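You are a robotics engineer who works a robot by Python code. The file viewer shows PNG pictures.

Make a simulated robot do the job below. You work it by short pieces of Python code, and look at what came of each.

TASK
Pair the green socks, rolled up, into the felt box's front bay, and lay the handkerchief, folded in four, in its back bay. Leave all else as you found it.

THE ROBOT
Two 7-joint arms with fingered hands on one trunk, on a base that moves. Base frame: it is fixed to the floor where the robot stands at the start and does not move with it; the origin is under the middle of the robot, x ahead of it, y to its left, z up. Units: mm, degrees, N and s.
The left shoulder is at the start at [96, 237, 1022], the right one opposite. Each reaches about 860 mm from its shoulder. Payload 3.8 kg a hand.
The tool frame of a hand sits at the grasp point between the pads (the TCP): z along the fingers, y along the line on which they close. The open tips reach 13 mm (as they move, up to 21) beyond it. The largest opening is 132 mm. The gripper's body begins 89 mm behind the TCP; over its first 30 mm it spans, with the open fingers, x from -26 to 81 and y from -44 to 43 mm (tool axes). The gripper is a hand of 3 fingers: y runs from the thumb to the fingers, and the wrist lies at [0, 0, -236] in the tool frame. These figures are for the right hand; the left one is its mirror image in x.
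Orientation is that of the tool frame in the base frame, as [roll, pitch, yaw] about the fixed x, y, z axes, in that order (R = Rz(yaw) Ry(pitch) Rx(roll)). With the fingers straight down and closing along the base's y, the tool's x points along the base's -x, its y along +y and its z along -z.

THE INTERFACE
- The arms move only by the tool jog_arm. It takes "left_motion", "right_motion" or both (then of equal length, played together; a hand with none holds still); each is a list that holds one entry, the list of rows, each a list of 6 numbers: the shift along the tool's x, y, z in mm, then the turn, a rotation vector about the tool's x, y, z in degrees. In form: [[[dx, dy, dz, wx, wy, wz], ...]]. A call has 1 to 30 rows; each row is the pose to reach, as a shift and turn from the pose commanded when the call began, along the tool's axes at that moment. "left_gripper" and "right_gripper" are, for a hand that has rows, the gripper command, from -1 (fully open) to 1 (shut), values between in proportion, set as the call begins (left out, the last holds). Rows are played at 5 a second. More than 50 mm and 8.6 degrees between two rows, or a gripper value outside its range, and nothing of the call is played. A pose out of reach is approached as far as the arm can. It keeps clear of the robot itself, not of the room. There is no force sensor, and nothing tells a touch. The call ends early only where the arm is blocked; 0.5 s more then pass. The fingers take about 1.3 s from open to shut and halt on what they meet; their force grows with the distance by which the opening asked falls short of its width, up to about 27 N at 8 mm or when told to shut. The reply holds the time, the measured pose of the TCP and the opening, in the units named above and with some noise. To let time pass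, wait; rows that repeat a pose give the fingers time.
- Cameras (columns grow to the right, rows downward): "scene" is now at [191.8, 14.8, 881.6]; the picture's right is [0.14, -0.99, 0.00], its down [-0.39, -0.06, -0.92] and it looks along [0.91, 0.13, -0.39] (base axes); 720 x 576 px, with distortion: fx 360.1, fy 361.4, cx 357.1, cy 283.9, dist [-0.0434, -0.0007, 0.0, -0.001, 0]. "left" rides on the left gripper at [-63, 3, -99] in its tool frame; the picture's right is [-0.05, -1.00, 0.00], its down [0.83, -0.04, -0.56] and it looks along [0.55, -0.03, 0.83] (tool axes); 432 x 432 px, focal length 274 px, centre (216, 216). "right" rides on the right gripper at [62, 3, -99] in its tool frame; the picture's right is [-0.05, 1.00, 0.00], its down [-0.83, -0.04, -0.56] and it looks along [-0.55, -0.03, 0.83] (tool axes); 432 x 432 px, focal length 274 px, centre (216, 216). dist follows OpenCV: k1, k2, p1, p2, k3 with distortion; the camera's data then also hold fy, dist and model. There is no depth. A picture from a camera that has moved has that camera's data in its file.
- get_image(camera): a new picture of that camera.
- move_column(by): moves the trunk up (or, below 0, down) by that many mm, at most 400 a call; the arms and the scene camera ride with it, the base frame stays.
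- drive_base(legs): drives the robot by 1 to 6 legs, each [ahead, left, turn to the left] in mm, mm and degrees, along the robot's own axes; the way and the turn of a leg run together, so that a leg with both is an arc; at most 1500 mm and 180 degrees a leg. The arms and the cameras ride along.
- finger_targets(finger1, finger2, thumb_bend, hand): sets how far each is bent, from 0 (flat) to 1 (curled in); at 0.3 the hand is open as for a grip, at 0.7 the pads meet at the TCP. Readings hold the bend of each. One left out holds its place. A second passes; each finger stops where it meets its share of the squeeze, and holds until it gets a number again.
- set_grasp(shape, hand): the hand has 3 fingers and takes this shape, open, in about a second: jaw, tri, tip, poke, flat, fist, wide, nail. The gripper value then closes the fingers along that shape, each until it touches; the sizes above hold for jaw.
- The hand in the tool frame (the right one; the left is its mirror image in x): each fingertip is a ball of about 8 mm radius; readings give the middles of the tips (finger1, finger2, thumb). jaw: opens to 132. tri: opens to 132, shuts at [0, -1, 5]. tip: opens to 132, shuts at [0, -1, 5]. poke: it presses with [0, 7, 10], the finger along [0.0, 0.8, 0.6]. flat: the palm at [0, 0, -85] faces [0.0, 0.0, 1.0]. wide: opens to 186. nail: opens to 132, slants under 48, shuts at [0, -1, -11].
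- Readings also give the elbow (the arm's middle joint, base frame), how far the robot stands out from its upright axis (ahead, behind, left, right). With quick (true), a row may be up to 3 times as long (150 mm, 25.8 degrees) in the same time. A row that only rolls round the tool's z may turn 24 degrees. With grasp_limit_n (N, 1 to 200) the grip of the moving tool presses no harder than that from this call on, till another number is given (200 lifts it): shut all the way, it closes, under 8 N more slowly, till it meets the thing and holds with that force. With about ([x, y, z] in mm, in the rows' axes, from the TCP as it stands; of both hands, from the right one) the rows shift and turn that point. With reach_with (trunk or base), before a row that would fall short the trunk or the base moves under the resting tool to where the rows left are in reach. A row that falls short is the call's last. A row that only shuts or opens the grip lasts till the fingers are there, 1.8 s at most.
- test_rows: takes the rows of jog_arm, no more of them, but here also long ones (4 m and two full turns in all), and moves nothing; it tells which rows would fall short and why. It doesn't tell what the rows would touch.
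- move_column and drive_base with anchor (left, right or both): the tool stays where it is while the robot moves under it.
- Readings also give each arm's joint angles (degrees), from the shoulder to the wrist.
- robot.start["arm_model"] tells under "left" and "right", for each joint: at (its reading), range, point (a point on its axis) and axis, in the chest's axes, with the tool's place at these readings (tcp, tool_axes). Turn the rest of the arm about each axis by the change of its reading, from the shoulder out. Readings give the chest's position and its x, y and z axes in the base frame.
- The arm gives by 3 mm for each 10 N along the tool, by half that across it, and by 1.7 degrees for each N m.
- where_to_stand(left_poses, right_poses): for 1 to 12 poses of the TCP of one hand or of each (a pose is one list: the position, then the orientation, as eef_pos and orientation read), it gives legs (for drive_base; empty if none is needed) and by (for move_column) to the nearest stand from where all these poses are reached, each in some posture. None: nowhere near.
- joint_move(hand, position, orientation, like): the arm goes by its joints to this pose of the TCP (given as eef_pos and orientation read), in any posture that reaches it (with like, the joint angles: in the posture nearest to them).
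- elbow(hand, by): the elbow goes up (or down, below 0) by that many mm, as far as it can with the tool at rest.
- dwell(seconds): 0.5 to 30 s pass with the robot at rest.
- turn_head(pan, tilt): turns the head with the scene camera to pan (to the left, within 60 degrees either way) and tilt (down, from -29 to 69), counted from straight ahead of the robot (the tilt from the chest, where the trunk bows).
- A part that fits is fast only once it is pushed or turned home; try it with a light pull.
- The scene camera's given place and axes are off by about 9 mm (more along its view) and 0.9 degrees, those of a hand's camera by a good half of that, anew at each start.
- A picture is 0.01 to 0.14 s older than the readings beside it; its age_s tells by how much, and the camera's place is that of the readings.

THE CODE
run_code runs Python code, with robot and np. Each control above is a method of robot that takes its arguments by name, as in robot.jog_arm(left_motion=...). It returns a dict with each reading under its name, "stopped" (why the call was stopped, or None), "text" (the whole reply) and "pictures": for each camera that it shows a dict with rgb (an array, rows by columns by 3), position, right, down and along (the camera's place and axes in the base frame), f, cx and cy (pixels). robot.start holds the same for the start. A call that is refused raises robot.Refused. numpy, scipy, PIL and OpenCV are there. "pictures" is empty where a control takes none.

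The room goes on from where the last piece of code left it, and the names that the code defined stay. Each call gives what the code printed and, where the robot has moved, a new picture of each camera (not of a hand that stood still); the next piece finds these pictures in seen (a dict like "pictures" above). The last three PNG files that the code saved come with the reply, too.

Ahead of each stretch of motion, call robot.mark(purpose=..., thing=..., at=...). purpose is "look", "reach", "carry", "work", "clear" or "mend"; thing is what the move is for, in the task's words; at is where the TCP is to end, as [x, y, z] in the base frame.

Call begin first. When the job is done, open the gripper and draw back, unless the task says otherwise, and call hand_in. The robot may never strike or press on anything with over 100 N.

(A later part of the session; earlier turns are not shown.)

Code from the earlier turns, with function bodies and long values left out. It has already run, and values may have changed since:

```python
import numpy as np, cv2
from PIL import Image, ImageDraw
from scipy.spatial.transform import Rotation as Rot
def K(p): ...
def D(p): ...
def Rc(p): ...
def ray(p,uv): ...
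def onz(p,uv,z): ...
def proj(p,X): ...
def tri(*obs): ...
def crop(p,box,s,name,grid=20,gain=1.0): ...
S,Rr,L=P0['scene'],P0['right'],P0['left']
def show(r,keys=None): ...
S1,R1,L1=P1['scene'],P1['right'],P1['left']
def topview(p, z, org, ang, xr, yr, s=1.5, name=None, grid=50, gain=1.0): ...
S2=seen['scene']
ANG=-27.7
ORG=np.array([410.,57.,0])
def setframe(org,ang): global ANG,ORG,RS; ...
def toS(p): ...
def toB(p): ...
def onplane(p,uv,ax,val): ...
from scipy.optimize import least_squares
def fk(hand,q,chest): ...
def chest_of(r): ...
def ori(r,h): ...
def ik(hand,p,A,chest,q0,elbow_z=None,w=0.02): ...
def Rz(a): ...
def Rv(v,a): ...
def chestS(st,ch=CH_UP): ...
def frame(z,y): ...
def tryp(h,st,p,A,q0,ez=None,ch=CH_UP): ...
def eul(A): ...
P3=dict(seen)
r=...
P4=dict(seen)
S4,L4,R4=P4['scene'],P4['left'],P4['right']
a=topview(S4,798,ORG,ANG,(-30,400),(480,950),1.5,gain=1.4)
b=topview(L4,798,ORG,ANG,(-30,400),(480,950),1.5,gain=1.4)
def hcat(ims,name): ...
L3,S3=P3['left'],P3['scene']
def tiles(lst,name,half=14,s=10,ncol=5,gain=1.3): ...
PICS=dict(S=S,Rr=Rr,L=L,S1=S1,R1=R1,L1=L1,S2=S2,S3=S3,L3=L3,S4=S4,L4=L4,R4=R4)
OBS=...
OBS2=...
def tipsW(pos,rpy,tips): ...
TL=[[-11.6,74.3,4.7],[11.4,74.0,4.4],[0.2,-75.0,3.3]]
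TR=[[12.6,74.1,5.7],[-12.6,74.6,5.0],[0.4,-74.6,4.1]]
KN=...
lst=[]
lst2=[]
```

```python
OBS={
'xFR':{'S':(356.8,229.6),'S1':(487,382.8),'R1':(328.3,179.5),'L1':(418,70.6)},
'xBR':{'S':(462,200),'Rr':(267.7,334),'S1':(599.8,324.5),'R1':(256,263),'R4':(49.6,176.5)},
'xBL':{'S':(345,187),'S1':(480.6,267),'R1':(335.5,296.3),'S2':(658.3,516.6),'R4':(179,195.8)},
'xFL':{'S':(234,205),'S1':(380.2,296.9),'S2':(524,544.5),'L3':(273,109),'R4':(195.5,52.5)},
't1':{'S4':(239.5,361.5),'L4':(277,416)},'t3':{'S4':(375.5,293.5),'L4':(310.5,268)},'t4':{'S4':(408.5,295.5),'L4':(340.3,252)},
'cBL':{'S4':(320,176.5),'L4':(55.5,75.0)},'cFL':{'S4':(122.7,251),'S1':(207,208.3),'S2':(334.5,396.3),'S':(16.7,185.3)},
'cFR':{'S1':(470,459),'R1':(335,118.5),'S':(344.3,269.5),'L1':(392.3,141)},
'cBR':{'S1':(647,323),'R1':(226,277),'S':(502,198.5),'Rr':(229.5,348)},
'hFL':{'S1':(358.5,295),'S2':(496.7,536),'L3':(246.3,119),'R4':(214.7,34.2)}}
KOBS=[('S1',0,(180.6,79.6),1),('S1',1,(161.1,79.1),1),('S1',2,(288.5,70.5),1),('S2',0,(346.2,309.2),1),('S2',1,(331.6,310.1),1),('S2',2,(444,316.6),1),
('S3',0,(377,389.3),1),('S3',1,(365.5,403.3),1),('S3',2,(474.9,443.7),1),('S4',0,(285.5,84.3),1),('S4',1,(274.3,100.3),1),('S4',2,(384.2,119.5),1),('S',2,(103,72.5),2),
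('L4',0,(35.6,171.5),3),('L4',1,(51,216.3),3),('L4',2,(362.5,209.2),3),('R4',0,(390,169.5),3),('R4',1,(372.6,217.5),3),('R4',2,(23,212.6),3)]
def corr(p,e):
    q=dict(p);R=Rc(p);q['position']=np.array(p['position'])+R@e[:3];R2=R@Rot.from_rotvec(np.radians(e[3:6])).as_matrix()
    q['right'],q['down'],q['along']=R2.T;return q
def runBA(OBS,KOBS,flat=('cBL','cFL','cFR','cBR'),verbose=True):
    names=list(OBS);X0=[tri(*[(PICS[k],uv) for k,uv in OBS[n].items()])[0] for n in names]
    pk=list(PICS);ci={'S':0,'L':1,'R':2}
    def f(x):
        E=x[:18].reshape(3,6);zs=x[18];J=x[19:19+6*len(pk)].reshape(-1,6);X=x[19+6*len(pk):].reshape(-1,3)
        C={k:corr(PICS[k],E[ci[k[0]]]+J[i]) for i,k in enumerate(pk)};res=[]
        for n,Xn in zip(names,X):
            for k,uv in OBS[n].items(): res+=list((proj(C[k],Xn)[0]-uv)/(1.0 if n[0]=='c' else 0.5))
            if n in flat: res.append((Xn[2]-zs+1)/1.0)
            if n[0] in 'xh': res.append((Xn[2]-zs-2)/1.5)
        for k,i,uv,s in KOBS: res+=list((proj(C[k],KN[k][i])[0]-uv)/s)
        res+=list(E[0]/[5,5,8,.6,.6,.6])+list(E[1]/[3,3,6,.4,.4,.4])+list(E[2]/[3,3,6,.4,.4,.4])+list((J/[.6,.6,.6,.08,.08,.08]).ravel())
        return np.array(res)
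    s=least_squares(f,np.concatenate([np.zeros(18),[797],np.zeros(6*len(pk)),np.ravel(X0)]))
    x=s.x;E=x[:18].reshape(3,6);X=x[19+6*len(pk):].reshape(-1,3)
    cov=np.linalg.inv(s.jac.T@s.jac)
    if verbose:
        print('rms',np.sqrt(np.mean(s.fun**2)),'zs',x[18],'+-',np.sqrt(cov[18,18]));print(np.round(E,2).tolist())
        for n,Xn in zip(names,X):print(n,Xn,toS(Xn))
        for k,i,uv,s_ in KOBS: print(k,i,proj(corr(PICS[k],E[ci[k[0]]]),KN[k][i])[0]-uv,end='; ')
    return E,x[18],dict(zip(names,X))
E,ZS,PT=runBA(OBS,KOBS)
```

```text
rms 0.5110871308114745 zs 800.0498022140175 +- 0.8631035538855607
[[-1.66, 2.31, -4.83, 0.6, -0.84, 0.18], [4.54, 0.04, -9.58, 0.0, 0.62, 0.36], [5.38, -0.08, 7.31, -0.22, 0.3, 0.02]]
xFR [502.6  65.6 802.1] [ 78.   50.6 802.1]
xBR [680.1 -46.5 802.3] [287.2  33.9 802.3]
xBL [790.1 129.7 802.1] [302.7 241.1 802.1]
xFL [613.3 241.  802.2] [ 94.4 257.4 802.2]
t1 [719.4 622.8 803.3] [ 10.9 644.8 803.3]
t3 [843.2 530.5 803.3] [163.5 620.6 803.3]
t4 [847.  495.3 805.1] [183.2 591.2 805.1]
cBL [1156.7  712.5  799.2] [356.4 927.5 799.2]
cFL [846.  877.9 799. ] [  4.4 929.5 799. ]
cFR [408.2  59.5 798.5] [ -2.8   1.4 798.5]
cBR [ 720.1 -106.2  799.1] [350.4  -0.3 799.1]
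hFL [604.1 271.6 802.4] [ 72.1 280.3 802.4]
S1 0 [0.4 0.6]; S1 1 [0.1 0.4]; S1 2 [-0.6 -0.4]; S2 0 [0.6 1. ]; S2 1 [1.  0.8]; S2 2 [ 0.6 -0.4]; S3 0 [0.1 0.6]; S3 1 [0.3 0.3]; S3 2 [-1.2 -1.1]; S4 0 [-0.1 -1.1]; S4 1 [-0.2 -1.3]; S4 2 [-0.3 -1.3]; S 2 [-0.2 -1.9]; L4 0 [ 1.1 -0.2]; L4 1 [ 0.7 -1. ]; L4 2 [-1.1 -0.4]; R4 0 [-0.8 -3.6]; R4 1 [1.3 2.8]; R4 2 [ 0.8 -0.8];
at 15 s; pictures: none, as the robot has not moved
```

```python
setframe((408.5,59.3),-28.1); ZS=800.
CI={'scene':0,'left':1,'right':2}
def cal(p,c): return corr(p,E[CI[c]])
def grab(c): return cal(robot.get_image(camera=c)['pictures'][c],c)
cS4,cL4,cR4=cal(S4,'scene'),cal(L4,'left'),cal(R4,'right');cS2=cal(S2,'scene');cS1=cal(S1,'scene');cS=cal(S,'scene')
print('wall corner',onplane(cS4,(310.5,176),0,356),onplane(cS4,(299,50),0,356),onplane(cS2,(440,380),0,356),onplane(cL4,(48,88),0,356),onplane(cL4,(0,50),0,356))
print('corner tri',[toS(onz(cS,uv,0)) for uv in [(208,397),(98,455),(0,508)]],[toS(onz(cS1,uv,0)) for uv in [(240,412),(325,377),(0,510),(225,418)]],[toS(onz(cS4,uv,0)) for uv in [(212,511),(232,500),(288,455),(170,540)]])
for y in (900,940,980): print('handle',onplane(cS2,(240,323),1,y),onplane(cS2,(282,319),1,y),onplane(cS1,(66,131),1,y))
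print('casing',onplane(cS4,(57,170),1,960),onplane(cS4,(20,218),1,960),onplane(cS2,(324,300),1,960),onplane(cS2,(307,300),1,960))
a=topview(cS4,806,ORG,ANG,(-30,400),(480,950),1.5,gain=1.4);b=topview(cL4,806,ORG,ANG,(-30,400),(480,950),1.5,gain=1.4)
hcat([a,b],'c.png')
print(toS(r['robot x, y, heading'][:2]+[0]),toS(r['left_elbow']),toS(r['left_eef_pos']),toS(r['right_eef_pos']))
```

```text
wall corner [356.  964.  790.3] [ 356.   964.8 1000.7] [356.  959.  812.6] [356.  963.2 759.9] [356.  967.6 832.5]
corner tri [array([335.1, 939. ,   0. ]), array([-27.3, 968.7,   0. ]), array([-270.6,  981.6,    0. ])] [array([-24.8, 969. ,   0. ]), array([343., 960.,   0.]), array([-773. ,  977.5,    0. ]), array([-81.9, 971. ,   0. ])] [array([-74.8, 971.3,   0. ]), array([-21.7, 957.8,   0. ]), array([164. , 950.4,   0. ]), array([-186.8,  984.6,    0. ])]
handle [-261.1  900.  1020.9] [-151.5  900.  1028.8] [-260.5  900.  1017.7]
handle [-263.1  940.  1017.2] [-149.1  940.  1025.5] [-263.5  940.  1015.8]
handle [-265.1  980.  1013.5] [-146.7  980.  1022.1] [-266.5  980.  1014. ]
casing [-23.4 960.  908.5] [-80.  960.  867.8] [ -25.1  960.  1077.1] [ -75.6  960.  1077.6]
[-234.8  338.9    0. ] [-138.8  757.   937.4] [197.6 726.3 975.3] [ 129.2  279.6 1110.6]
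at 15 s; pictures: c.png
```

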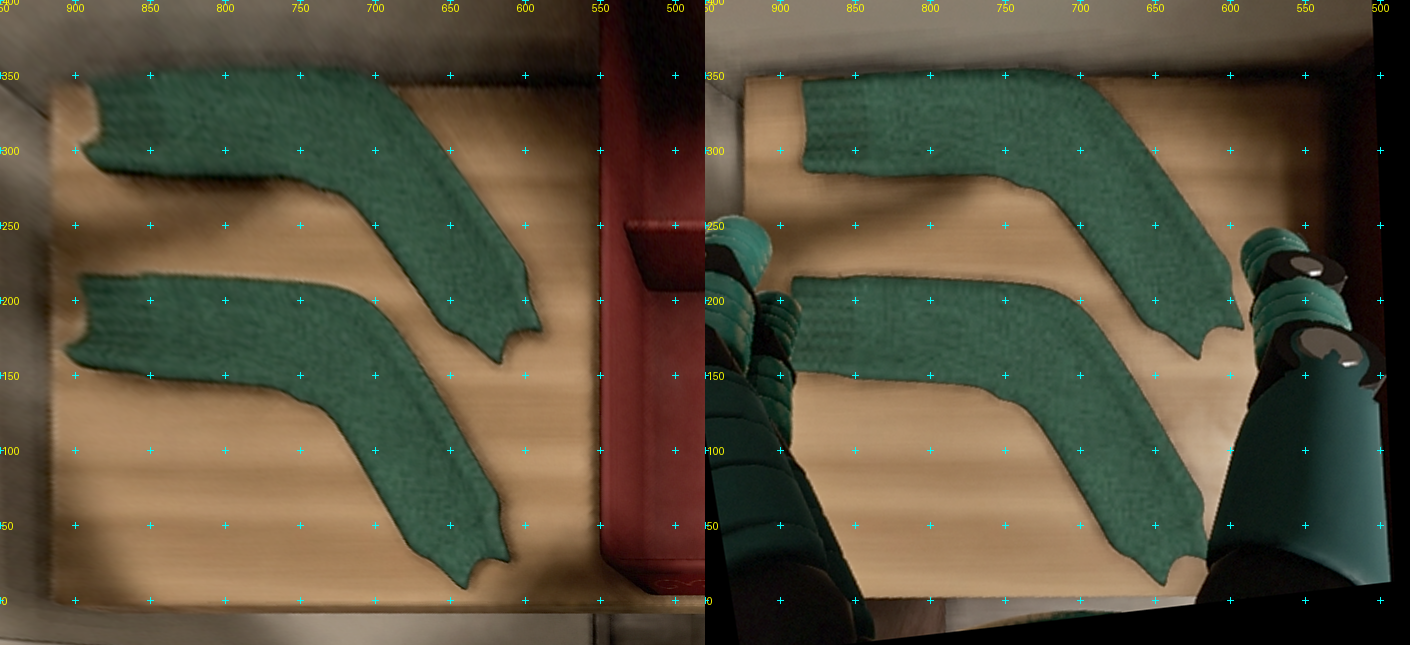

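```python
from scipy.spatial.transform import Slerp
def poseS(r,h): return toS(r[h+'_eef_pos']),RS.T@ori(r,h)
CMD={h:poseS(r,h) for h in('left','right')}
def chS(r):
    cp,cR=chest_of(r);return toS(cp),RS.T@cR
def rows_of(h,path,base=None):
    p0,A0=base or CMD[h]
    return [[float(x) for x in np.concatenate([A0.T@(p-p0),np.degrees(Rot.from_matrix(A0.T@A).as_rotvec())])] for p,A in path]
def steps(h,path):
    prev=CMD[h];m=[0,0]
    for p,A in path:
        m=[max(m[0],np.linalg.norm(p-prev[0])),max(m[1],np.degrees(Rot.from_matrix(prev[1].T@A).magnitude()))];prev=(p,A)
    return np.round(m,1)
def jog(left=None,right=None,lg=None,rg=None,quiet=False,**kw):
    global r
    a={}
    for h,path,g in(('left',left,lg),('right',right,rg)):
        if path is not None:
            a[h+'_motion']=[rows_of(h,path)]
            if g is not None:a[h+'_gripper']=float(g)
    r=robot.jog_arm(**a,**kw)
    for h,path in(('left',left),('right',right)):
        if path is not None:
            CMD[h]=path[-1] if r['stopped'] is None else poseS(r,h)
            if not quiet or r['stopped']: stat(h)
    if r['stopped']:print('STOPPED',r['stopped'])
    return r
def stat(h):
    p,A=poseS(r,h);tips=p+np.array(r[h+'_fingertips'])@A.T
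    print(h,'at',p,'off',p-CMD[h][0],'ang',round(np.degrees(Rot.from_matrix(A.T@CMD[h][1]).magnitude()),1),'w',r[h+'_width'],'bend',r[h+'_bend'],'tips',tips.round(1).tolist(),'elbow',toS(r[h+'_elbow']),'q',r[h+'_joint angles'])
def ease(n,k=0.35):
    t=np.arange(1,n+1)/n;return (1-k)*t+k*(3*t*t-2*t**3)
def bez(pts,t):
    pts=[np.array(p,float) for p in pts]
    while len(pts)>1:pts=[a*(1-t)+b*t for a,b in zip(pts[:-1],pts[1:])]
    return pts[0]
def slerp(A,B,t): return A@Rot.from_rotvec(Rot.from_matrix(A.T@B).as_rotvec()*t).as_matrix()
def path(start,p1,A1,n,via=(),k=0.35):
    p0,A0=start;return [(bez([p0,*via,p1],t),slerp(A0,A1,t)) for t in ease(n,k)]
def gv(w): return 1-2*w/132
def hand(yaw,tx=0,ty=0):
    # closing axis (tool y) at heading yaw; tx: turn about tool x, ty: turn about tool y
    A=frame((0,0,-1),(np.cos(np.radians(yaw)),np.sin(np.radians(yaw)),0))
    return A@Rv((1,0,0),tx)@Rv((0,1,0),ty)
def sim(h,pth,ez=None,every=3):
    q=np.array(r[h+'_joint angles'],float);ch=chS(r)
    for i,(p,A) in enumerate(pth):
        q,e,ea,pts=ik(h,p,A,ch,q,ez)
        if i%every==0 or i==len(pth)-1: print(i,p,'err',round(e,1),round(ea,1),q,'elbow',pts[3])
def test(h,pth):
    t=robot.test_rows(**{h+'_motion':[rows_of(h,pth)]});print(t['text'])
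AL=hand(-90,0,10);print(AL.round(2))
pL=np.array([316,857,845.])
mid=frame((.45,.05,-1),(-1,0,0))
n=24;ts=ease(n,.2)
p0,A0=CMD['left']
# roll counter-clockwise while the lean eases
Aun=AL@Rv((0,0,1),180)
PL=[(bez([p0,(300,800,960),pL],t),slerp(A0,Aun,t)@Rv((0,0,1),-180*t)) for t in ts]
print(steps('left',PL));sim('left',PL);test('left',PL)
for A in [hand(37),hand(37,0,-10),hand(37,-10,-10),hand(60,-5,-10),hand(127,0,-20)]:
    print(A[:,2].round(2));PR=path(CMD['right'],np.array([210,634,815.]),A,24,via=[(190,600,1000)]);sim('right',PR[-1:]);test('right',PR)
```

```text
[[ 1.   0.   0.2]
 [ 0.  -1.   0. ]
 [ 0.2  0.  -1. ]]
[10.1  8.3]
0 [204.5 731.3 974.1] err 0.0 0.0 [  30.7   29.4    8.5  122.8 -152.3  108.   -74.2] elbow [-129.9  748.   936.7]
3 [226.  747.8 968.6] err 0.0 0.0 [  35.3   24.9   12.5  114.7 -156.4  110.1  -62.1] elbow [-101.9  726.5  939.4]
6 [247.3 765.5 959.4] err 0.0 0.0 [  40.1   21.8   16.4  105.6 -161.   110.8  -46.9] elbow [-75.9 710.4 948.5]
9 [266.9 783.7 946.2] err 0.0 0.0 [  43.7   23.5   16.5   95.6 -161.   108.9  -25.4] elbow [-60.7 716.8 964.8]
12 [283.6 801.8 928.9] err 0.0 0.0 [  47.1   25.2   16.1   85.  -161.   106.3   -3.3] elbow [-47.2 723.2 981.9]
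15 [297.  819.  908.1] err 0.0 0.0 [  50.6   27.    15.2   73.7 -161.   103.    18.4] elbow [-34.6 728.8 999.9]
18 [306.9 834.8 884.9] err 0.0 0.0 [  54.2   28.6   14.    61.7 -161.    98.9   38.9] elbow [ -22.1  733.  1019.4]
21 [313.3 848.9 860.7] err 0.0 0.0 [  58.5   30.1   12.4   48.3 -161.    93.7   57.3] elbow [  -8.6  735.4 1042.2]
23 [316. 857. 845.] err 0.0 0.0 [  62.2   31.1   11.2   37.9 -161.    89.3   67.8] elbow [   2.1  735.6 1061.7]
every row is in reach
left fingertips at the last pose, as now bent (base frame): [[1046.0, 606.0, 838.0], [1067.0, 595.0, 842.0], [1126.0, 732.0, 841.0]]
[ 0.  0. -1.]
0 [210. 634. 815.] err 28.4 4.1 [ 95.7 -20.  -89.4  14.2  98.3 -71.6  24. ] elbow [  18.3  358.8 1126.8]
right hand would fall short: row 19, 20, 21, 22, 23, 24 (row 19: the arm is stretched; short by 16.0 mm and 2.0 degrees; the last pose is in reach with the trunk moved by -100.0 mm; with reach_with the robot looks for a place from which the rows are in reach)
right fingertips at the last pose, as now bent (base frame): [[963.0, 543.0, 809.0], [967.0, 519.0, 809.0], [817.0, 508.0, 811.0]]
[ 0.1 -0.1 -1. ]
0 [210. 634. 815.] err 37.8 5.5 [ 96.5 -20.  -89.9  20.2  89.  -74.8  32.1] elbow [  18.2  359.8 1130.1]
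right hand would fall short: row 18, 19, 20, 21, 22, 23, 24 (row 18: joint 2 at its end (1 is at the shoulder); short by 9.0 mm and 1.0 degrees; the last pose is in reach with the trunk moved by -100.0 mm; with reach_with the robot looks for a place from which the rows are in reach)
right fingertips at the last pose, as now bent (base frame): [[963.0, 542.0, 807.0], [967.0, 518.0, 812.0], [818.0, 507.0, 811.0]]
[ 0.2 -0.  -1. ]
0 [210. 634. 815.] err 16.6 2.3 [ 95.5 -20.  -89.9  23.4  81.7 -69.6  38.6] elbow [  18.3  358.5 1125.8]
right hand would fall short: row 22, 23, 24 (row 22: joint 2 at its end (1 is at the shoulder); short by 14.0 mm and 2.0 degrees; the last pose is in reach with the trunk moved by -150.0 mm; with reach_with the robot looks for a place from which the rows are in reach)
right fingertips at the last pose, as now bent (base frame): [[963.0, 542.0, 820.0], [966.0, 518.0, 825.0], [819.0, 507.0, 798.0]]
[ 0.2 -0.  -1. ]
0 [210. 634. 815.] err 16.2 2.3 [ 95.6 -20.  -89.8  21.2  85.7 -69.   11.9] elbow [  18.3  358.6 1126.1]
right hand would fall short: row 21, 22, 23, 24 (row 21: joint 2 at its end (1 is at the shoulder); short by 6.0 mm and 1.0 degrees; the last pose is in reach with the trunk moved by -50.0 mm; with reach_with the robot looks for a place from which the rows are in reach)
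right fingertips at the last pose, as now bent (base frame): [[949.0, 568.0, 814.0], [961.0, 548.0, 818.0], [829.0, 480.0, 804.0]]
[ 0.3  0.2 -0.9]
0 [210. 634. 815.] err 0.0 0.0 [ 88.4  -8.4 -81.3  44.6  66.  -62.8 -42. ] elbow [  65.1  306.3 1108.8]
every row is in reach
right fingertips at the last pose, as now bent (base frame): [[871.0, 591.0, 806.0], [893.0, 594.0, 814.0], [904.0, 445.0, 811.0]]
at 15 s; pictures: scene
```

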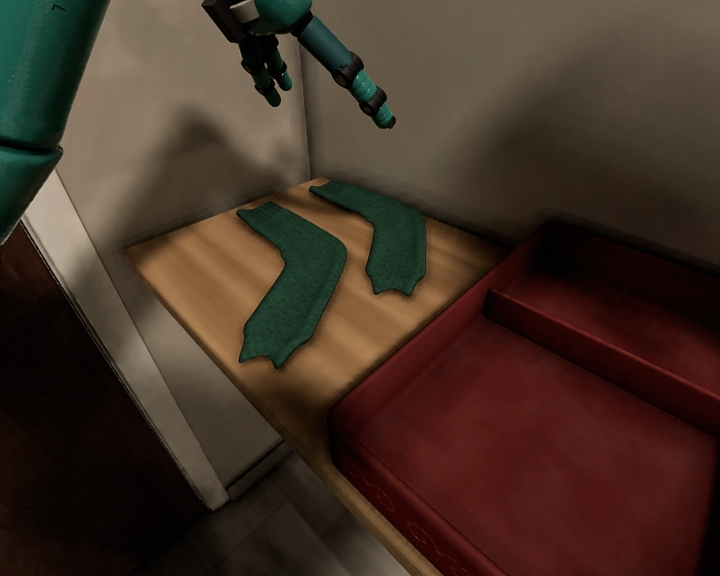

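```python
for st in [(-222,400,8.9),(-215,395,12),(-225,420,8.9)]:
    print(st)
    q0=[88,-8,-81,44,66,-62,20]
    tryp('right',st,(210,634,812),hand(37),q0)
    tryp('right',st,(60,653,850),hand(31),q0)
    tryp('right',st,(30,630,812),hand(31,-30),q0)
    tryp('right',st,(110,680,830),hand(31,35),q0)
    for ez in (950,1060,1200):
        tryp('left',st,(316,857,812),AL,[60,35,-10,40,-140,80,80],ez)
        tryp('left',st,(184,865,850),AL,[60,35,-10,40,-140,80,80],ez)
print(hand(31,-30)[:,2],hand(31,35)[:,2])
```

```text
(-222, 400, 8.9)
right [210 634 812] err 0.0 0.0 q [ 88.3  -9.9 -73.7  32.8  77.2 -79.3  31.6] elbow [  76.9  373.3 1109.9] wrist [ 209.9  634.  1048.3]
right [ 60 653 850] err 0.0 0.0 q [ 89.1  -5.8 -76.8  70.   76.4 -85.6  70.7] elbow [  92.   357.2 1116.4] wrist [  59.9  653.  1086.3]
right [ 30 630 812] err 0.0 0.0 q [ 67.7  -3.  -83.6  99.4  26.7 -94.6  89.7] elbow [  70.3  305.9 1011.1] wrist [ -71.4  569.1 1016.6]
right [110 680 830] err 60.2 9.0 q [ 95.9 -20.  -89.9  18.3 116.9 -95.3  34.1] elbow [  34.5  419.7 1127.1] wrist [ 181.6  669.7 1054.4]
left [316 857 812] err 0.1 0.0 q [  52.1   24.8    8.7   56.1 -161.    94.2   75.8] elbow [  -9.3  774.4 1000.5] wrist [ 274.7  856.9 1044.8]
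left [184 865 850] err 0.0 0.0 q [  30.1   35.2    7.6   96.  -144.   110.6   87.5] elbow [-124.3  835.1  951.9] wrist [ 142.9  865.  1082.8]
left [316 857 812] err 0.0 0.0 q [  56.2   44.3  -32.8   56.3 -122.3   80.8   92.6] elbow [ -23.7  845.2 1056.1] wrist [ 274.9  857.  1044.8]
left [184 865 850] err 0.0 0.0 q [  34.    62.8  -22.4   96.2 -115.3   87.4  106.8] elbow [-149.   924.9 1058. ] wrist [ 142.9  865.  1082.8]
left [316 857 812] err 0.0 0.0 q [  85.2   54.6 -105.3   57.   -68.6   50.6   95.7] elbow [   8.7  853.  1181.1] wrist [ 274.9  857.  1044.8]
left [184 865 850] err 0.0 0.0 q [ 65.9  81.1 -75.6  97.6 -94.8  59.5 114.5] elbow [-124.3  943.9 1191.4] wrist [ 142.9  865.  1082.8]
(-215, 395, 12)
right [210 634 812] err 0.0 0.0 q [ 86.8  -4.5 -74.8  41.3  77.2 -79.8  37.7] elbow [ 105.   360.3 1107.3] wrist [ 209.9  634.  1048.3]
right [ 60 653 850] err 0.0 0.0 q [ 88.4  -3.7 -76.9  72.3  76.2 -85.7  73.9] elbow [ 108.5  359.4 1115.5] wrist [  59.9  653.  1086.3]
right [ 30 630 812] err 0.0 0.0 q [ 67.1  -2.5 -83.3 100.   26.2 -96.4  91.7] elbow [  82.6  312.9 1008.5] wrist [ -71.4  569.1 1016.6]
right [110 680 830] err 54.0 8.0 q [ 95.2 -20.  -89.7  15.5 117.1 -96.2  34.2] elbow [  40.2  427.6 1124. ] wrist [ 186.6  678.  1051.4]
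left [316 857 812] err 0.2 0.0 q [  55.    23.2    6.8   52.5 -161.    92.6   74.8] elbow [  -9.1  769.4 1009.3] wrist [ 274.7  856.9 1044.8]
left [184 865 850] err 0.0 0.0 q [  32.9   33.1    6.1   93.9 -145.8  110.7   85.3] elbow [-123.1  824.6  952.4] wrist [ 142.9  865.  1082.8]
left [316 857 812] err 0.0 0.0 q [  58.8   40.3  -32.4   52.7 -124.3   81.    89.8] elbow [ -22.8  831.7 1056.1] wrist [ 274.9  857.  1044.8]
left [184 865 850] err 0.0 0.0 q [  38.1   60.9  -25.8   94.2 -115.5   87.3  105.2] elbow [-150.5  916.9 1057.9] wrist [ 142.9  865.  1082.8]
left [316 857 812] err 0.0 0.0 q [  86.7   50.2 -107.6   53.3  -65.4   50.8   92.6] elbow [   8.1  840.8 1179. ] wrist [ 274.9  857.  1044.8]
left [184 865 850] err 0.0 0.0 q [ 69.9  78.  -79.1  95.5 -94.   59.3 112.8] elbow [-126.5  936.4 1191.2] wrist [ 142.9  865.  1082.8]
(-225, 420, 8.9)
right [210 634 812] err 0.0 0.0 q [ 86.7  -3.7 -75.2  43.2  77.3 -79.9  35.6] elbow [  95.2  364.2 1107.1] wrist [ 209.9  634.  1048.3]
right [ 60 653 850] err 0.0 0.0 q [ 88.2  -1.8 -77.6  75.9  76.4 -85.6  72.6] elbow [ 101.8  358.4 1116.1] wrist [  59.9  653.  1086.3]
right [ 30 630 812] err 0.0 0.0 q [ 65.8   0.1 -83.5 103.9  25.4 -96.1  89.2] elbow [  72.1  307.1 1003.9] wrist [ -71.4  569.1 1016.6]
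right [110 680 830] err 51.0 7.6 q [ 95.2 -20.  -89.8  16.6 115.9 -97.2  32.3] elbow [  31.6  438.7 1123.9] wrist [ 186.5  683.6 1050.4]
left [316 857 812] err 0.1 0.0 q [  51.8   23.5    7.1   58.2 -161.    95.    78.3] elbow [-11.8 787.  995.9] wrist [ 274.7  856.9 1044.8]
left [184 865 850] err 0.0 0.0 q [  30.3   35.1    4.7   97.8 -143.2  110.6   91.3] elbow [-125.5  853.5  951.5] wrist [ 142.9  865.  1082.8]
left [316 857 812] err 0.0 0.0 q [  56.8   43.8  -35.1   58.5 -121.8   80.8   96. ] elbow [ -23.9  862.2 1056. ] wrist [ 274.9  857.  1044.8]
left [184 865 850] err 0.0 0.0 q [  35.6   62.3  -24.8   98.2 -115.7   87.5  110.2] elbow [-144.9  942.4 1058. ] wrist [ 142.9  865.  1082.8]
left [316 857 812] err 0.0 0.0 q [  85.8   53.7 -105.    59.1  -70.9   50.6   99.6] elbow [   9.6  868.6 1182.4] wrist [ 274.9  857.  1044.8]
left [184 865 850] err 0.0 0.0 q [ 67.7  79.8 -77.2  99.5 -96.3  59.8 118.4] elbow [-118.8  960.6 1191.5] wrist [ 142.9  865.  1082.8]
[ 0.4  0.3 -0.9] [-0.5 -0.3 -0.8]
at 15 s; pictures: none, as the robot has not moved
```

```python
def mark(purpose,thing,at): robot.mark(purpose=purpose,thing=thing,at=[round(float(x),1) for x in toB(at)])
SH=np.array([14,58,0.])
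pL=np.array([314,857,865.]);pR=np.array([210,634,880.]);AR=hand(37)
n=24;ts=ease(n,.15);p0,A0=CMD['left']
PL=[(bez([p0,(285,770,960),pL-SH],t),slerp(A0,Aun,t)@Rv((0,0,1),-180*t)) for t in ts]
PR=path(CMD['right'],pR-SH,AR,n,via=[(170,540,1010)],k=.15)
print(steps('left',PL),steps('right',PR));test('right',PR);test('left',PL)
mark('reach','the back green sock',pL)
jog(left=PL[:7],right=PR[:7],lg=gv(46),rg=gv(46))
if r['stopped'] is None and toS(r['left_elbow'])[1]<830:
    jog(left=PL[7:],right=PR[7:])
print(r['stands out'],r['chest position'])
```

```text
[7.5 8.1] [20.5  2.8]
every row is in reach
right fingertips at the last pose, as now bent (base frame): [[923.0, 498.0, 875.0], [927.0, 474.0, 875.0], [778.0, 463.0, 876.0]]
every row is in reach
left fingertips at the last pose, as now bent (base frame): [[1004.0, 563.0, 858.0], [1025.0, 552.0, 862.0], [1085.0, 689.0, 861.0]]
left at [240.1 749.9 962.4] off [-0.6  0.4  1.8] ang 0.1 w 45.6 bend [0.59, 0.59, 0.55] tips [[229.5, 776.4, 954.0], [216.8, 758.6, 945.8], [263.9, 729.4, 970.0]] elbow [-109.3  793.2  983.4] q [37.1, 40.4, 0.0, 109.0, -141.7, 102.9, -24.8]
right at [ 150.4  406.  1054.4] off [-0.4 -1.4  2.2] ang 0.2 w 44.5 bend [0.59, 0.59, 0.55] tips [[142.0, 433.2, 1050.9], [165.7, 430.1, 1050.1], [145.9, 374.7, 1051.0]] elbow [ 141.   112.3 1253.1] q [101.6, 35.4, -66.9, 98.6, 99.9, -96.6, 12.9]
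left at [301.  797.8 866.3] off [ 1.  -1.2  1.3] ang 0.2 w 45.5 bend [0.56, 0.56, 0.56] tips [[290.8, 766.3, 859.8], [313.6, 766.4, 862.8], [301.7, 830.4, 862.6]] elbow [ -31.3  773.7 1040.2] q [54.9, 38.8, -12.6, 61.0, -137.2, 95.3, 88.3]
right at [196.  574.8 880.3] off [-0.  -1.2  0.3] ang 0.2 w 44.4 bend [0.56, 0.56, 0.57] tips [[214.1, 603.4, 875.6], [227.5, 584.5, 876.3], [170.7, 555.2, 876.5]] elbow [  82.4  298.6 1160.9] q [96.4, -3.8, -77.6, 42.3, 87.4, -82.4, 36.4]
[619.0, 280.0, 467.0, 320.0] [343.6, 476.9, 1182.2]
at 21 s; pictures: scene, right, left
```

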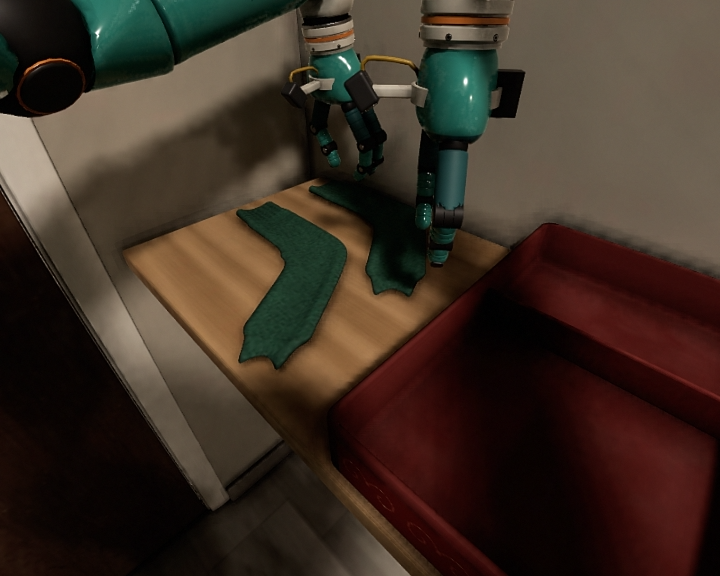

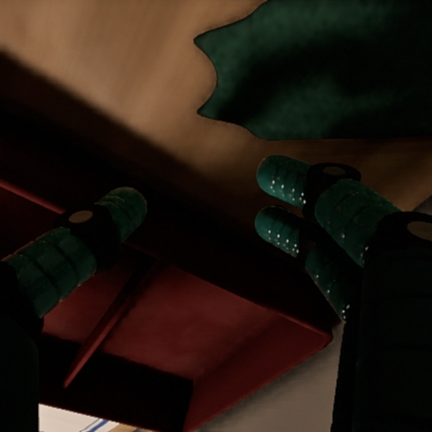

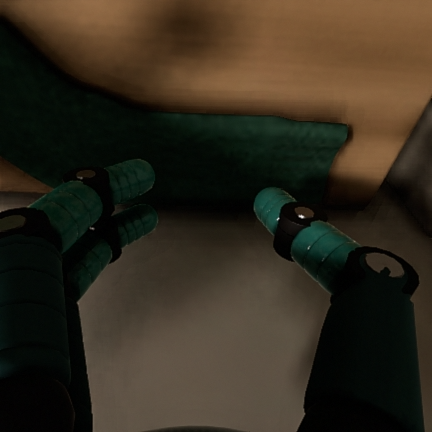

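```python
P5=dict(seen)
def resync():
    for h in('left','right'):CMD[h]=poseS(r,h)
def standS(): 
    x=r['robot x, y, heading'];return toS([x[0],x[1],0])[:2],x[2]-ANG
def driveS(d,turn=0,**kw):
    global r
    hd=standS()[1];h=np.radians(turn/2)
    v=Rz(-hd-turn/2)@np.array([d[0],d[1],0.])*(h/np.sin(h) if turn else 1)
    r=robot.drive_base(legs=[[float(v[0]),float(v[1]),float(turn)]],**kw);resync();print(r['stopped'],standS())
driveS(SH);stat('left');stat('right')
```

```text
None (array([-223.4,  402.3]), 8.5)
left at [313.  857.3 865.9] off [0. 0. 0.] ang 0.0 w 45.5 bend [0.56, 0.56, 0.56] tips [[302.7, 825.8, 859.4], [325.5, 825.9, 862.4], [313.8, 889.9, 862.3]] elbow [ -18.   824.8 1045. ] q [54.8, 38.8, -12.6, 61.1, -137.2, 95.3, 88.2]
right at [209.5 634.4 880.3] off [0. 0. 0.] ang 0.0 w 44.4 bend [0.56, 0.56, 0.57] tips [[227.6, 663.0, 875.5], [240.9, 644.2, 876.3], [184.2, 614.8, 876.6]] elbow [  94.1  359.8 1155.2] q [96.5, -4.2, -77.6, 41.4, 87.5, -82.6, 36.0]
at 22 s; pictures: scene, right, left
```

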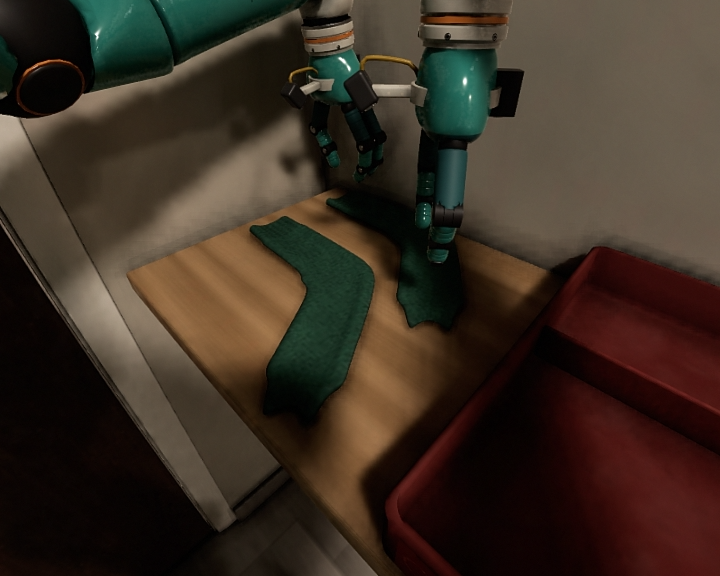

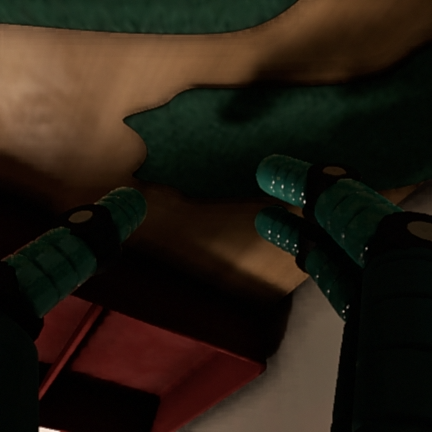

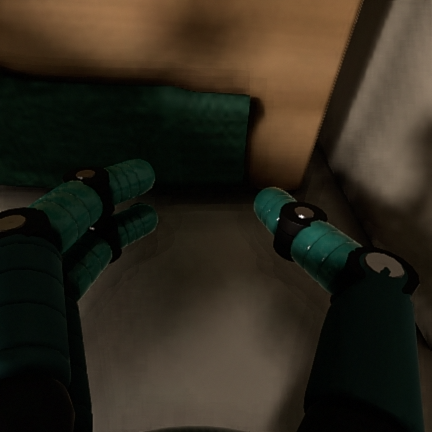

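```python
P6=dict(seen)
cL5,cR5,cL6,cR6,cS6=cal(P5['left'],'left'),cal(P5['right'],'right'),cal(P6['left'],'left'),cal(P6['right'],'right'),cal(P6['scene'],'scene')
hcat([topview(cL6,808,ORG,ANG,(240,380),(760,950),3.5,gain=2.2,grid=20),topview(cR6,808,ORG,ANG,(130,290),(560,730),3.5,gain=2.2,grid=20)],'a.png')
hcat([crop(cL6,(160,60,300,220),5,'t.png',gain=2.4),crop(cL5,(260,90,400,230),5,'t.png',gain=2.4)],'b.png')
hcat([crop(cR6,(100,70,240,220),5,'t.png',gain=2.4),crop(cR5,(170,0,310,150),5,'t.png',gain=2.4)],'c.png')
import os;os.remove('t.png')
```

```text
at 22 s; pictures: a.png, b.png, c.png
```

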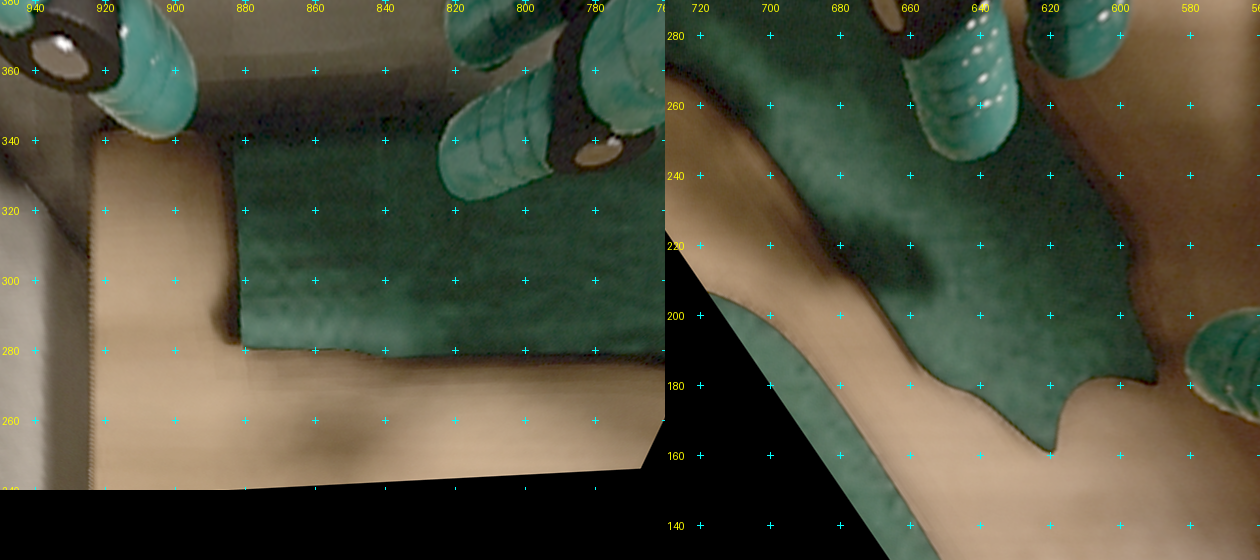

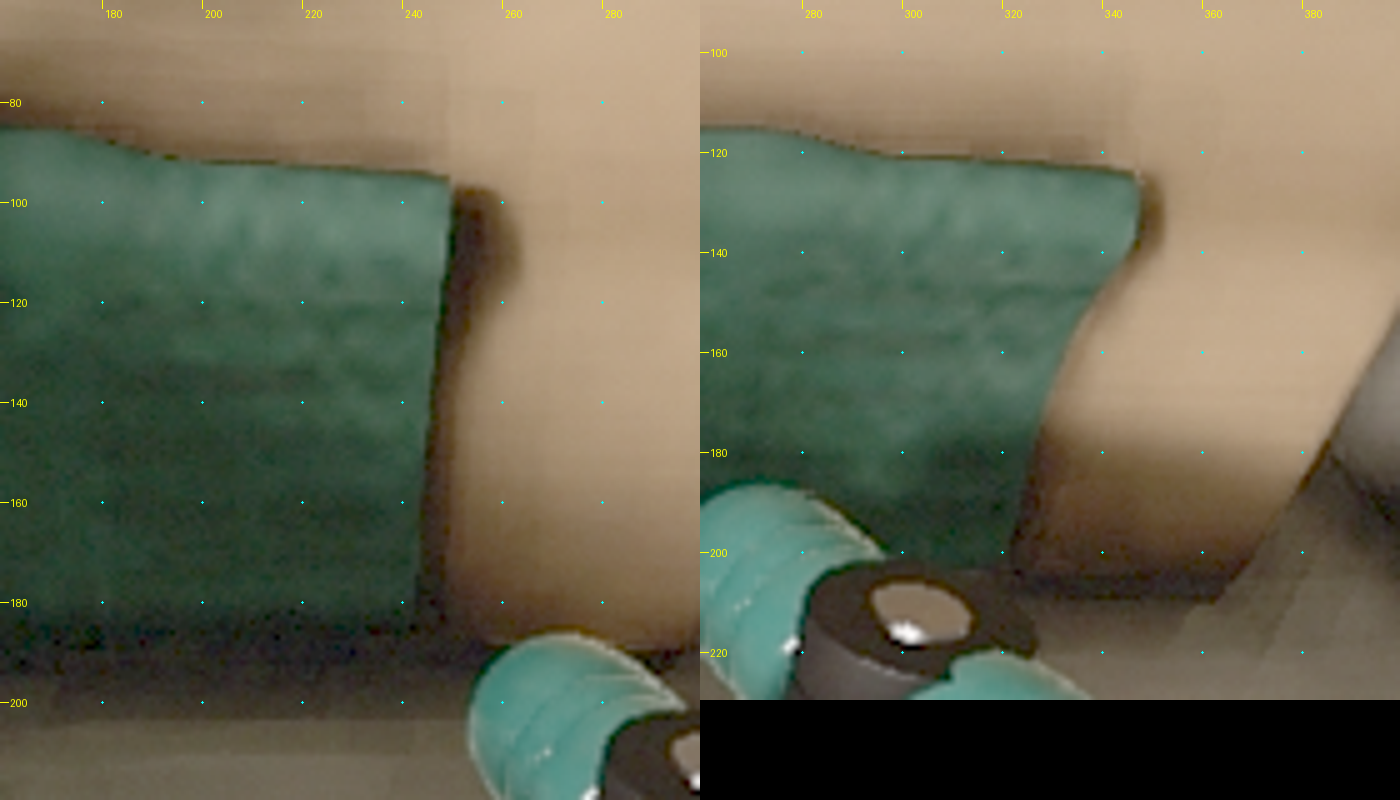

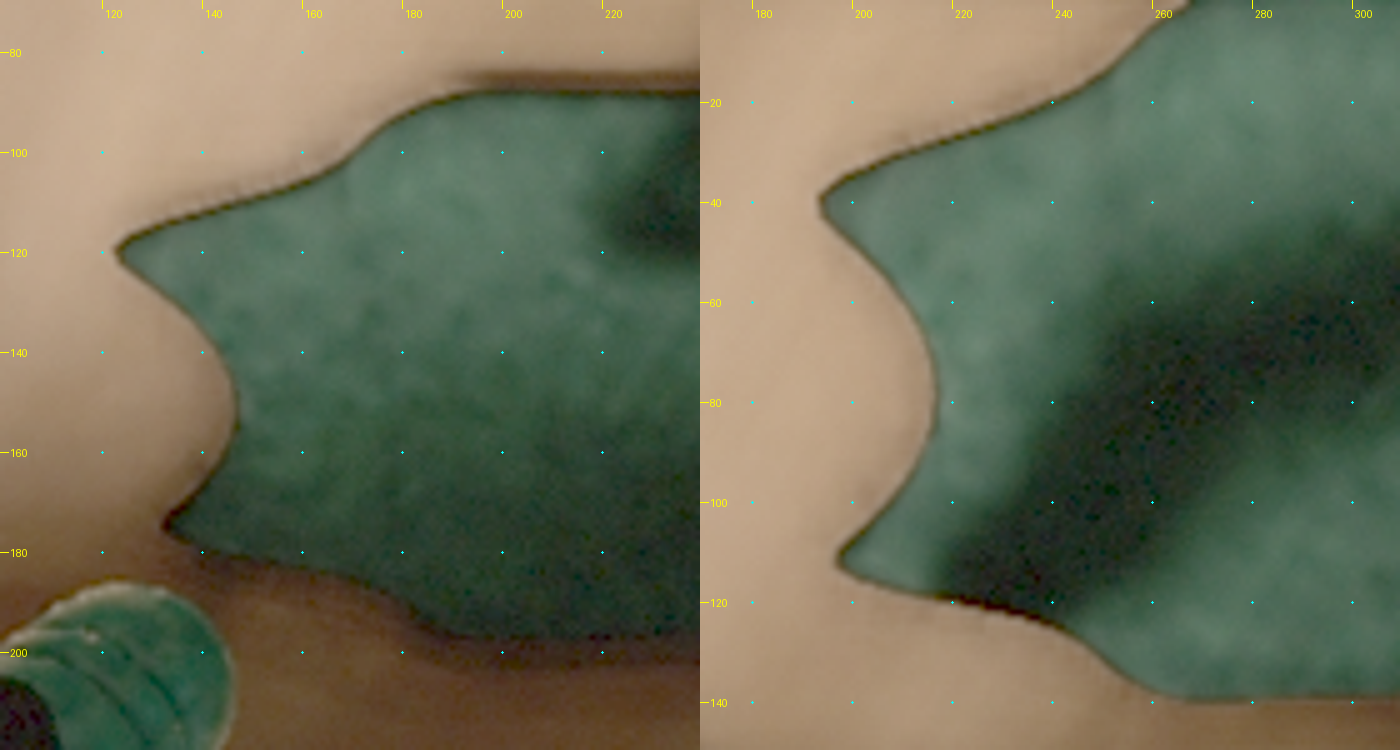

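```python
AL=hand(-90,0,5)
gL=np.array([311,845,814.]);gR=np.array([216,637,814.5])
PL=path(CMD['left'],gL,AL,6,via=[gL+[0,0,20]],k=.8);PR=path(CMD['right'],gR,AR,6,via=[gR+[0,0,25]],k=.8)
mark('reach','the back green sock',gL)
jog(left=PL,right=PR)
def look(c,box,s=3,name='a.png',gain=1.8,grid=20):
    p=grab(c);crop(p,box,s,name,gain=gain,grid=grid);return p
look('scene',(240,150,520,380),4);
```

```text
left at [310.9 844.4 816.2] off [-0.1 -0.6  2.2] ang 0.1 w 45.8 bend [0.57, 0.56, 0.56] tips [[298.3, 814.1, 810.4], [323.1, 813.0, 811.7], [311.4, 877.0, 812.5]] elbow [  -6.   803.3 1038.7] q [56.6, 35.0, -16.3, 51.0, -138.4, 91.6, 86.4]
right at [215.7 636.9 816.5] off [-0.3 -0.1  2. ] ang 0.1 w 44.4 bend [0.56, 0.56, 0.57] tips [[232.1, 664.5, 811.5], [246.9, 646.1, 812.0], [190.5, 617.3, 812.7]] elbow [  60.6  394.9 1121.7] q [91.6, -13.9, -78.5, 22.8, 84.7, -77.1, 26.1]
at 24 s; pictures: scene, right, left, a.png
```

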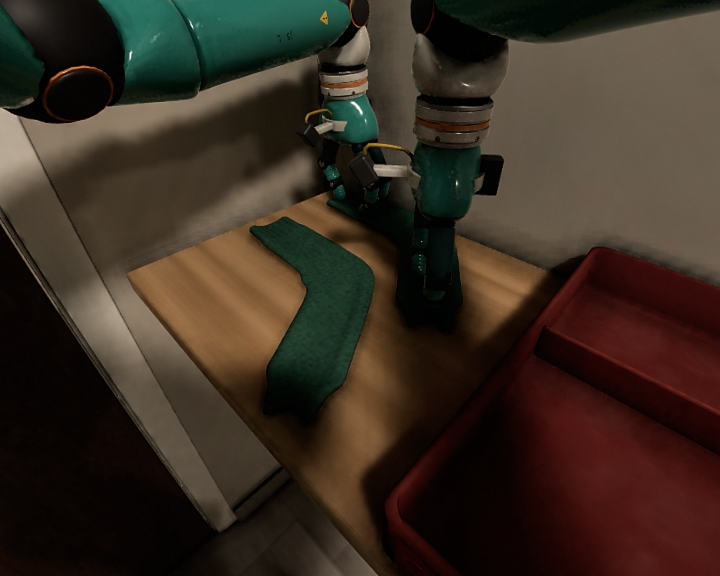

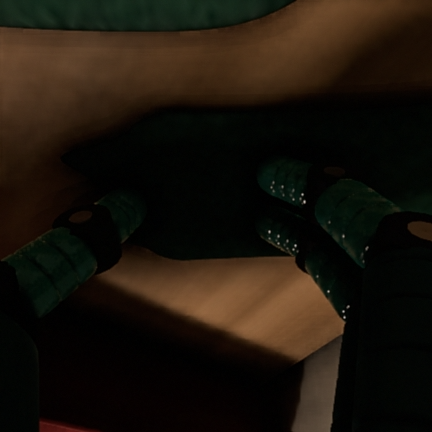

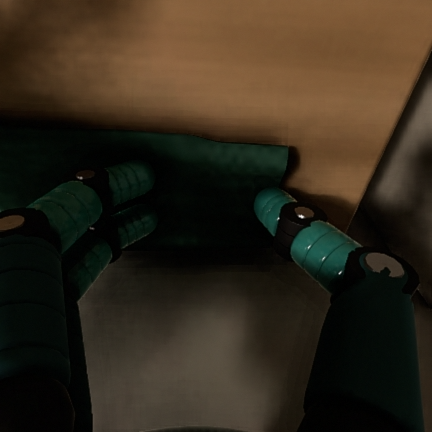

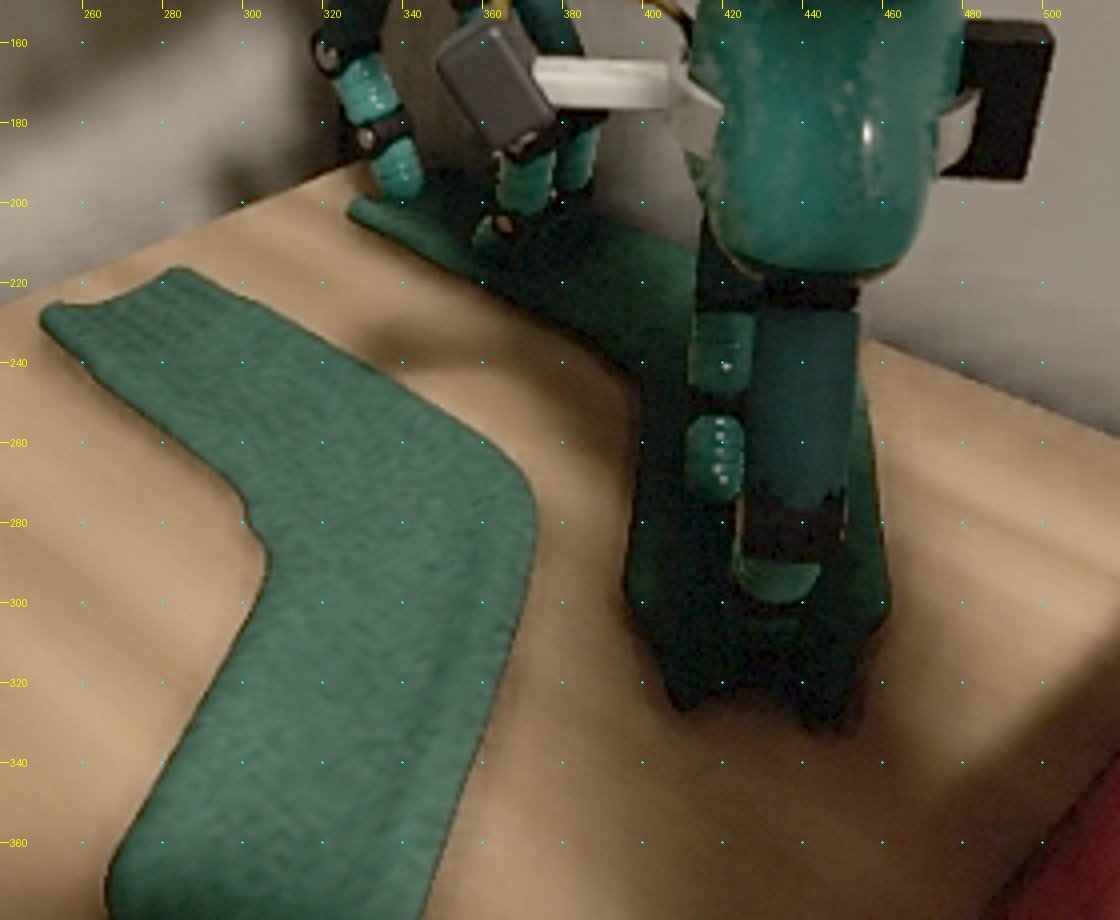

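```python
def hold(h,n,d=(0,0,0)):
    p,A=CMD[h];return [(p+np.array(d,float)*min(1,(i+1)/max(1,n-1)),A) for i in range(n)]
mark('work','pinch the back green sock',gL)
jog(left=hold('left',4,(0,0,-2)),right=hold('right',4,(0,0,-2)),lg=1,rg=1)
def handviews(name='a.png',box=(96,96,336,316),s=3,gain=2.6,cams=('left','right')):
    ps=[grab(c) for c in cams]
    hcat([crop(p,box,s,name,gain=gain) for p in ps],name);return ps
handviews();
```

```text
left at [312.  844.3 816.1] off [ 1.  -0.7  4.1] ang 0.2 w 18.4 bend [0.61, 0.66, 0.65] tips [[301.2, 821.2, 810.3], [324.1, 829.4, 812.6], [311.5, 860.0, 812.1]] elbow [  -6.   803.3 1038.7] q [56.6, 35.0, -16.3, 51.0, -138.3, 91.5, 86.4]
right at [215.8 637.3 816.1] off [-0.2  0.3  3.6] ang 0.2 w 15.8 bend [0.65, 0.64, 0.66] tips [[221.1, 656.3, 811.0], [237.0, 638.0, 811.2], [203.6, 627.8, 812.6]] elbow [  54.   394.  1120.4] q [91.7, -14.6, -78.3, 21.5, 84.7, -77.0, 25.4]
at 25 s; pictures: scene, right, left, a.png
```

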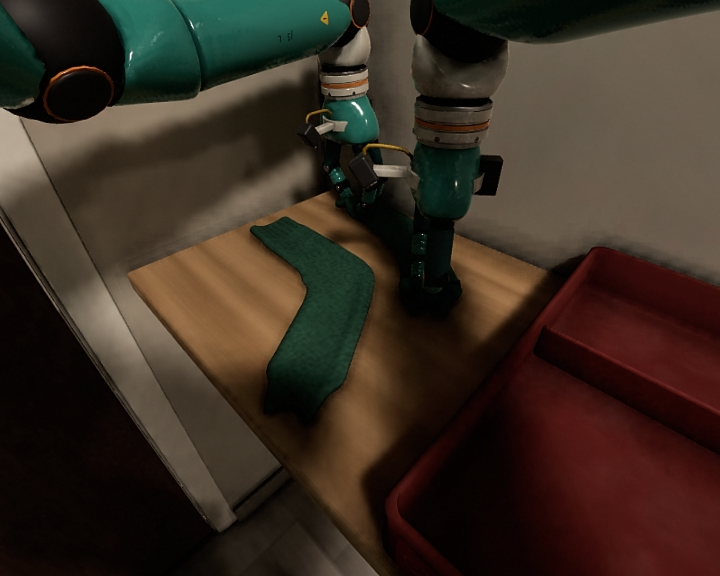

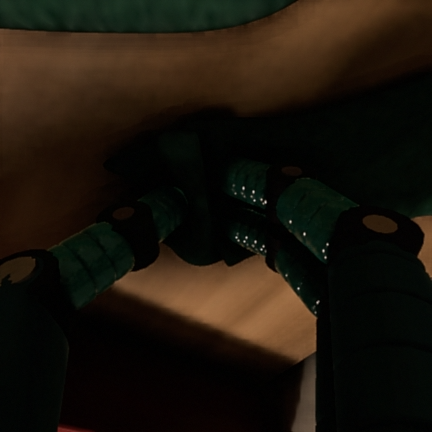

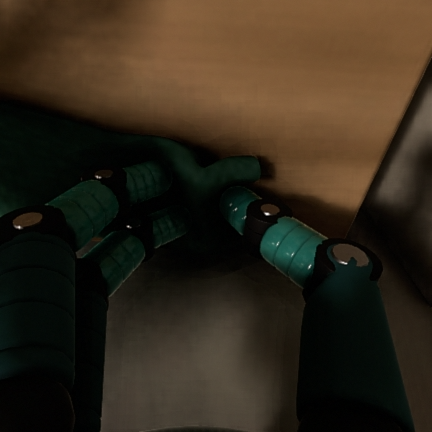

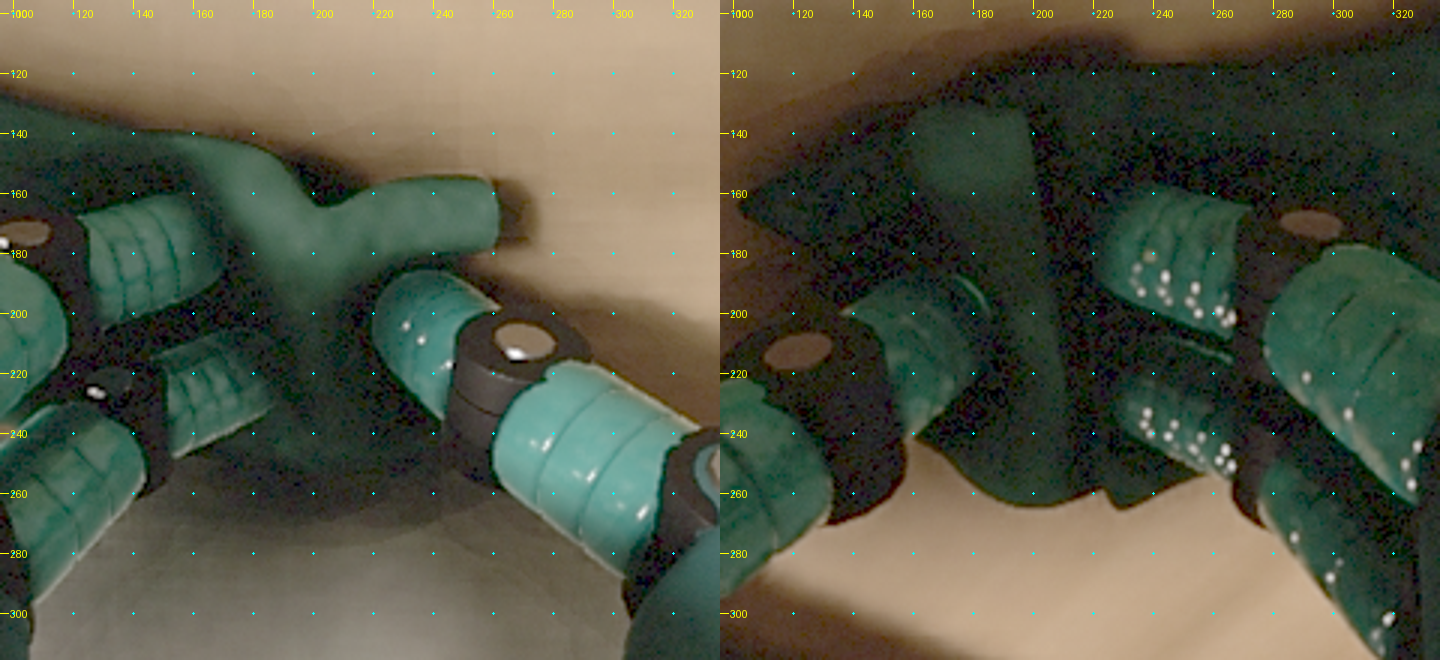

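```python
mark('carry','the back green sock onto the front one',[184,852,820])
def offs(h,ds): 
    p,A=CMD[h];return [(p+np.array(d,float),A) for d in ds]
ds=[(0,0,2.5),(0,0,5),(0,0,8),(-1,0,14),(-4,0,23),(-9,0,33),(-16,0,42),(-24,0,48)]
jog(left=offs('left',ds),right=offs('right',ds))
handviews();look('scene',(240,130,520,430),3,'b.png');
```

```text
left at [287.1 843.9 860.7] off [ 0.1 -1.1  0.7] ang 0.2 w 0.0 bend [0.69, 0.7, 0.7] tips [[275.2, 831.6, 857.9], [299.6, 836.4, 855.3], [286.8, 847.7, 856.5]] elbow [ -29.5  835.5 1039.9] q [53.4, 40.7, -16.7, 65.5, -133.3, 99.5, 92.7]
right at [191.9 635.6 860.9] off [-0.1 -1.4  0.4] ang 0.2 w 0.0 bend [0.71, 0.7, 0.7] tips [[188.8, 648.6, 854.9], [204.0, 629.4, 855.1], [186.0, 631.5, 856.6]] elbow [  94.8  357.7 1146.4] q [94.5, -4.1, -78.8, 45.6, 85.9, -81.0, 39.9]
at 28 s; pictures: scene, right, left, a.png, b.png
```

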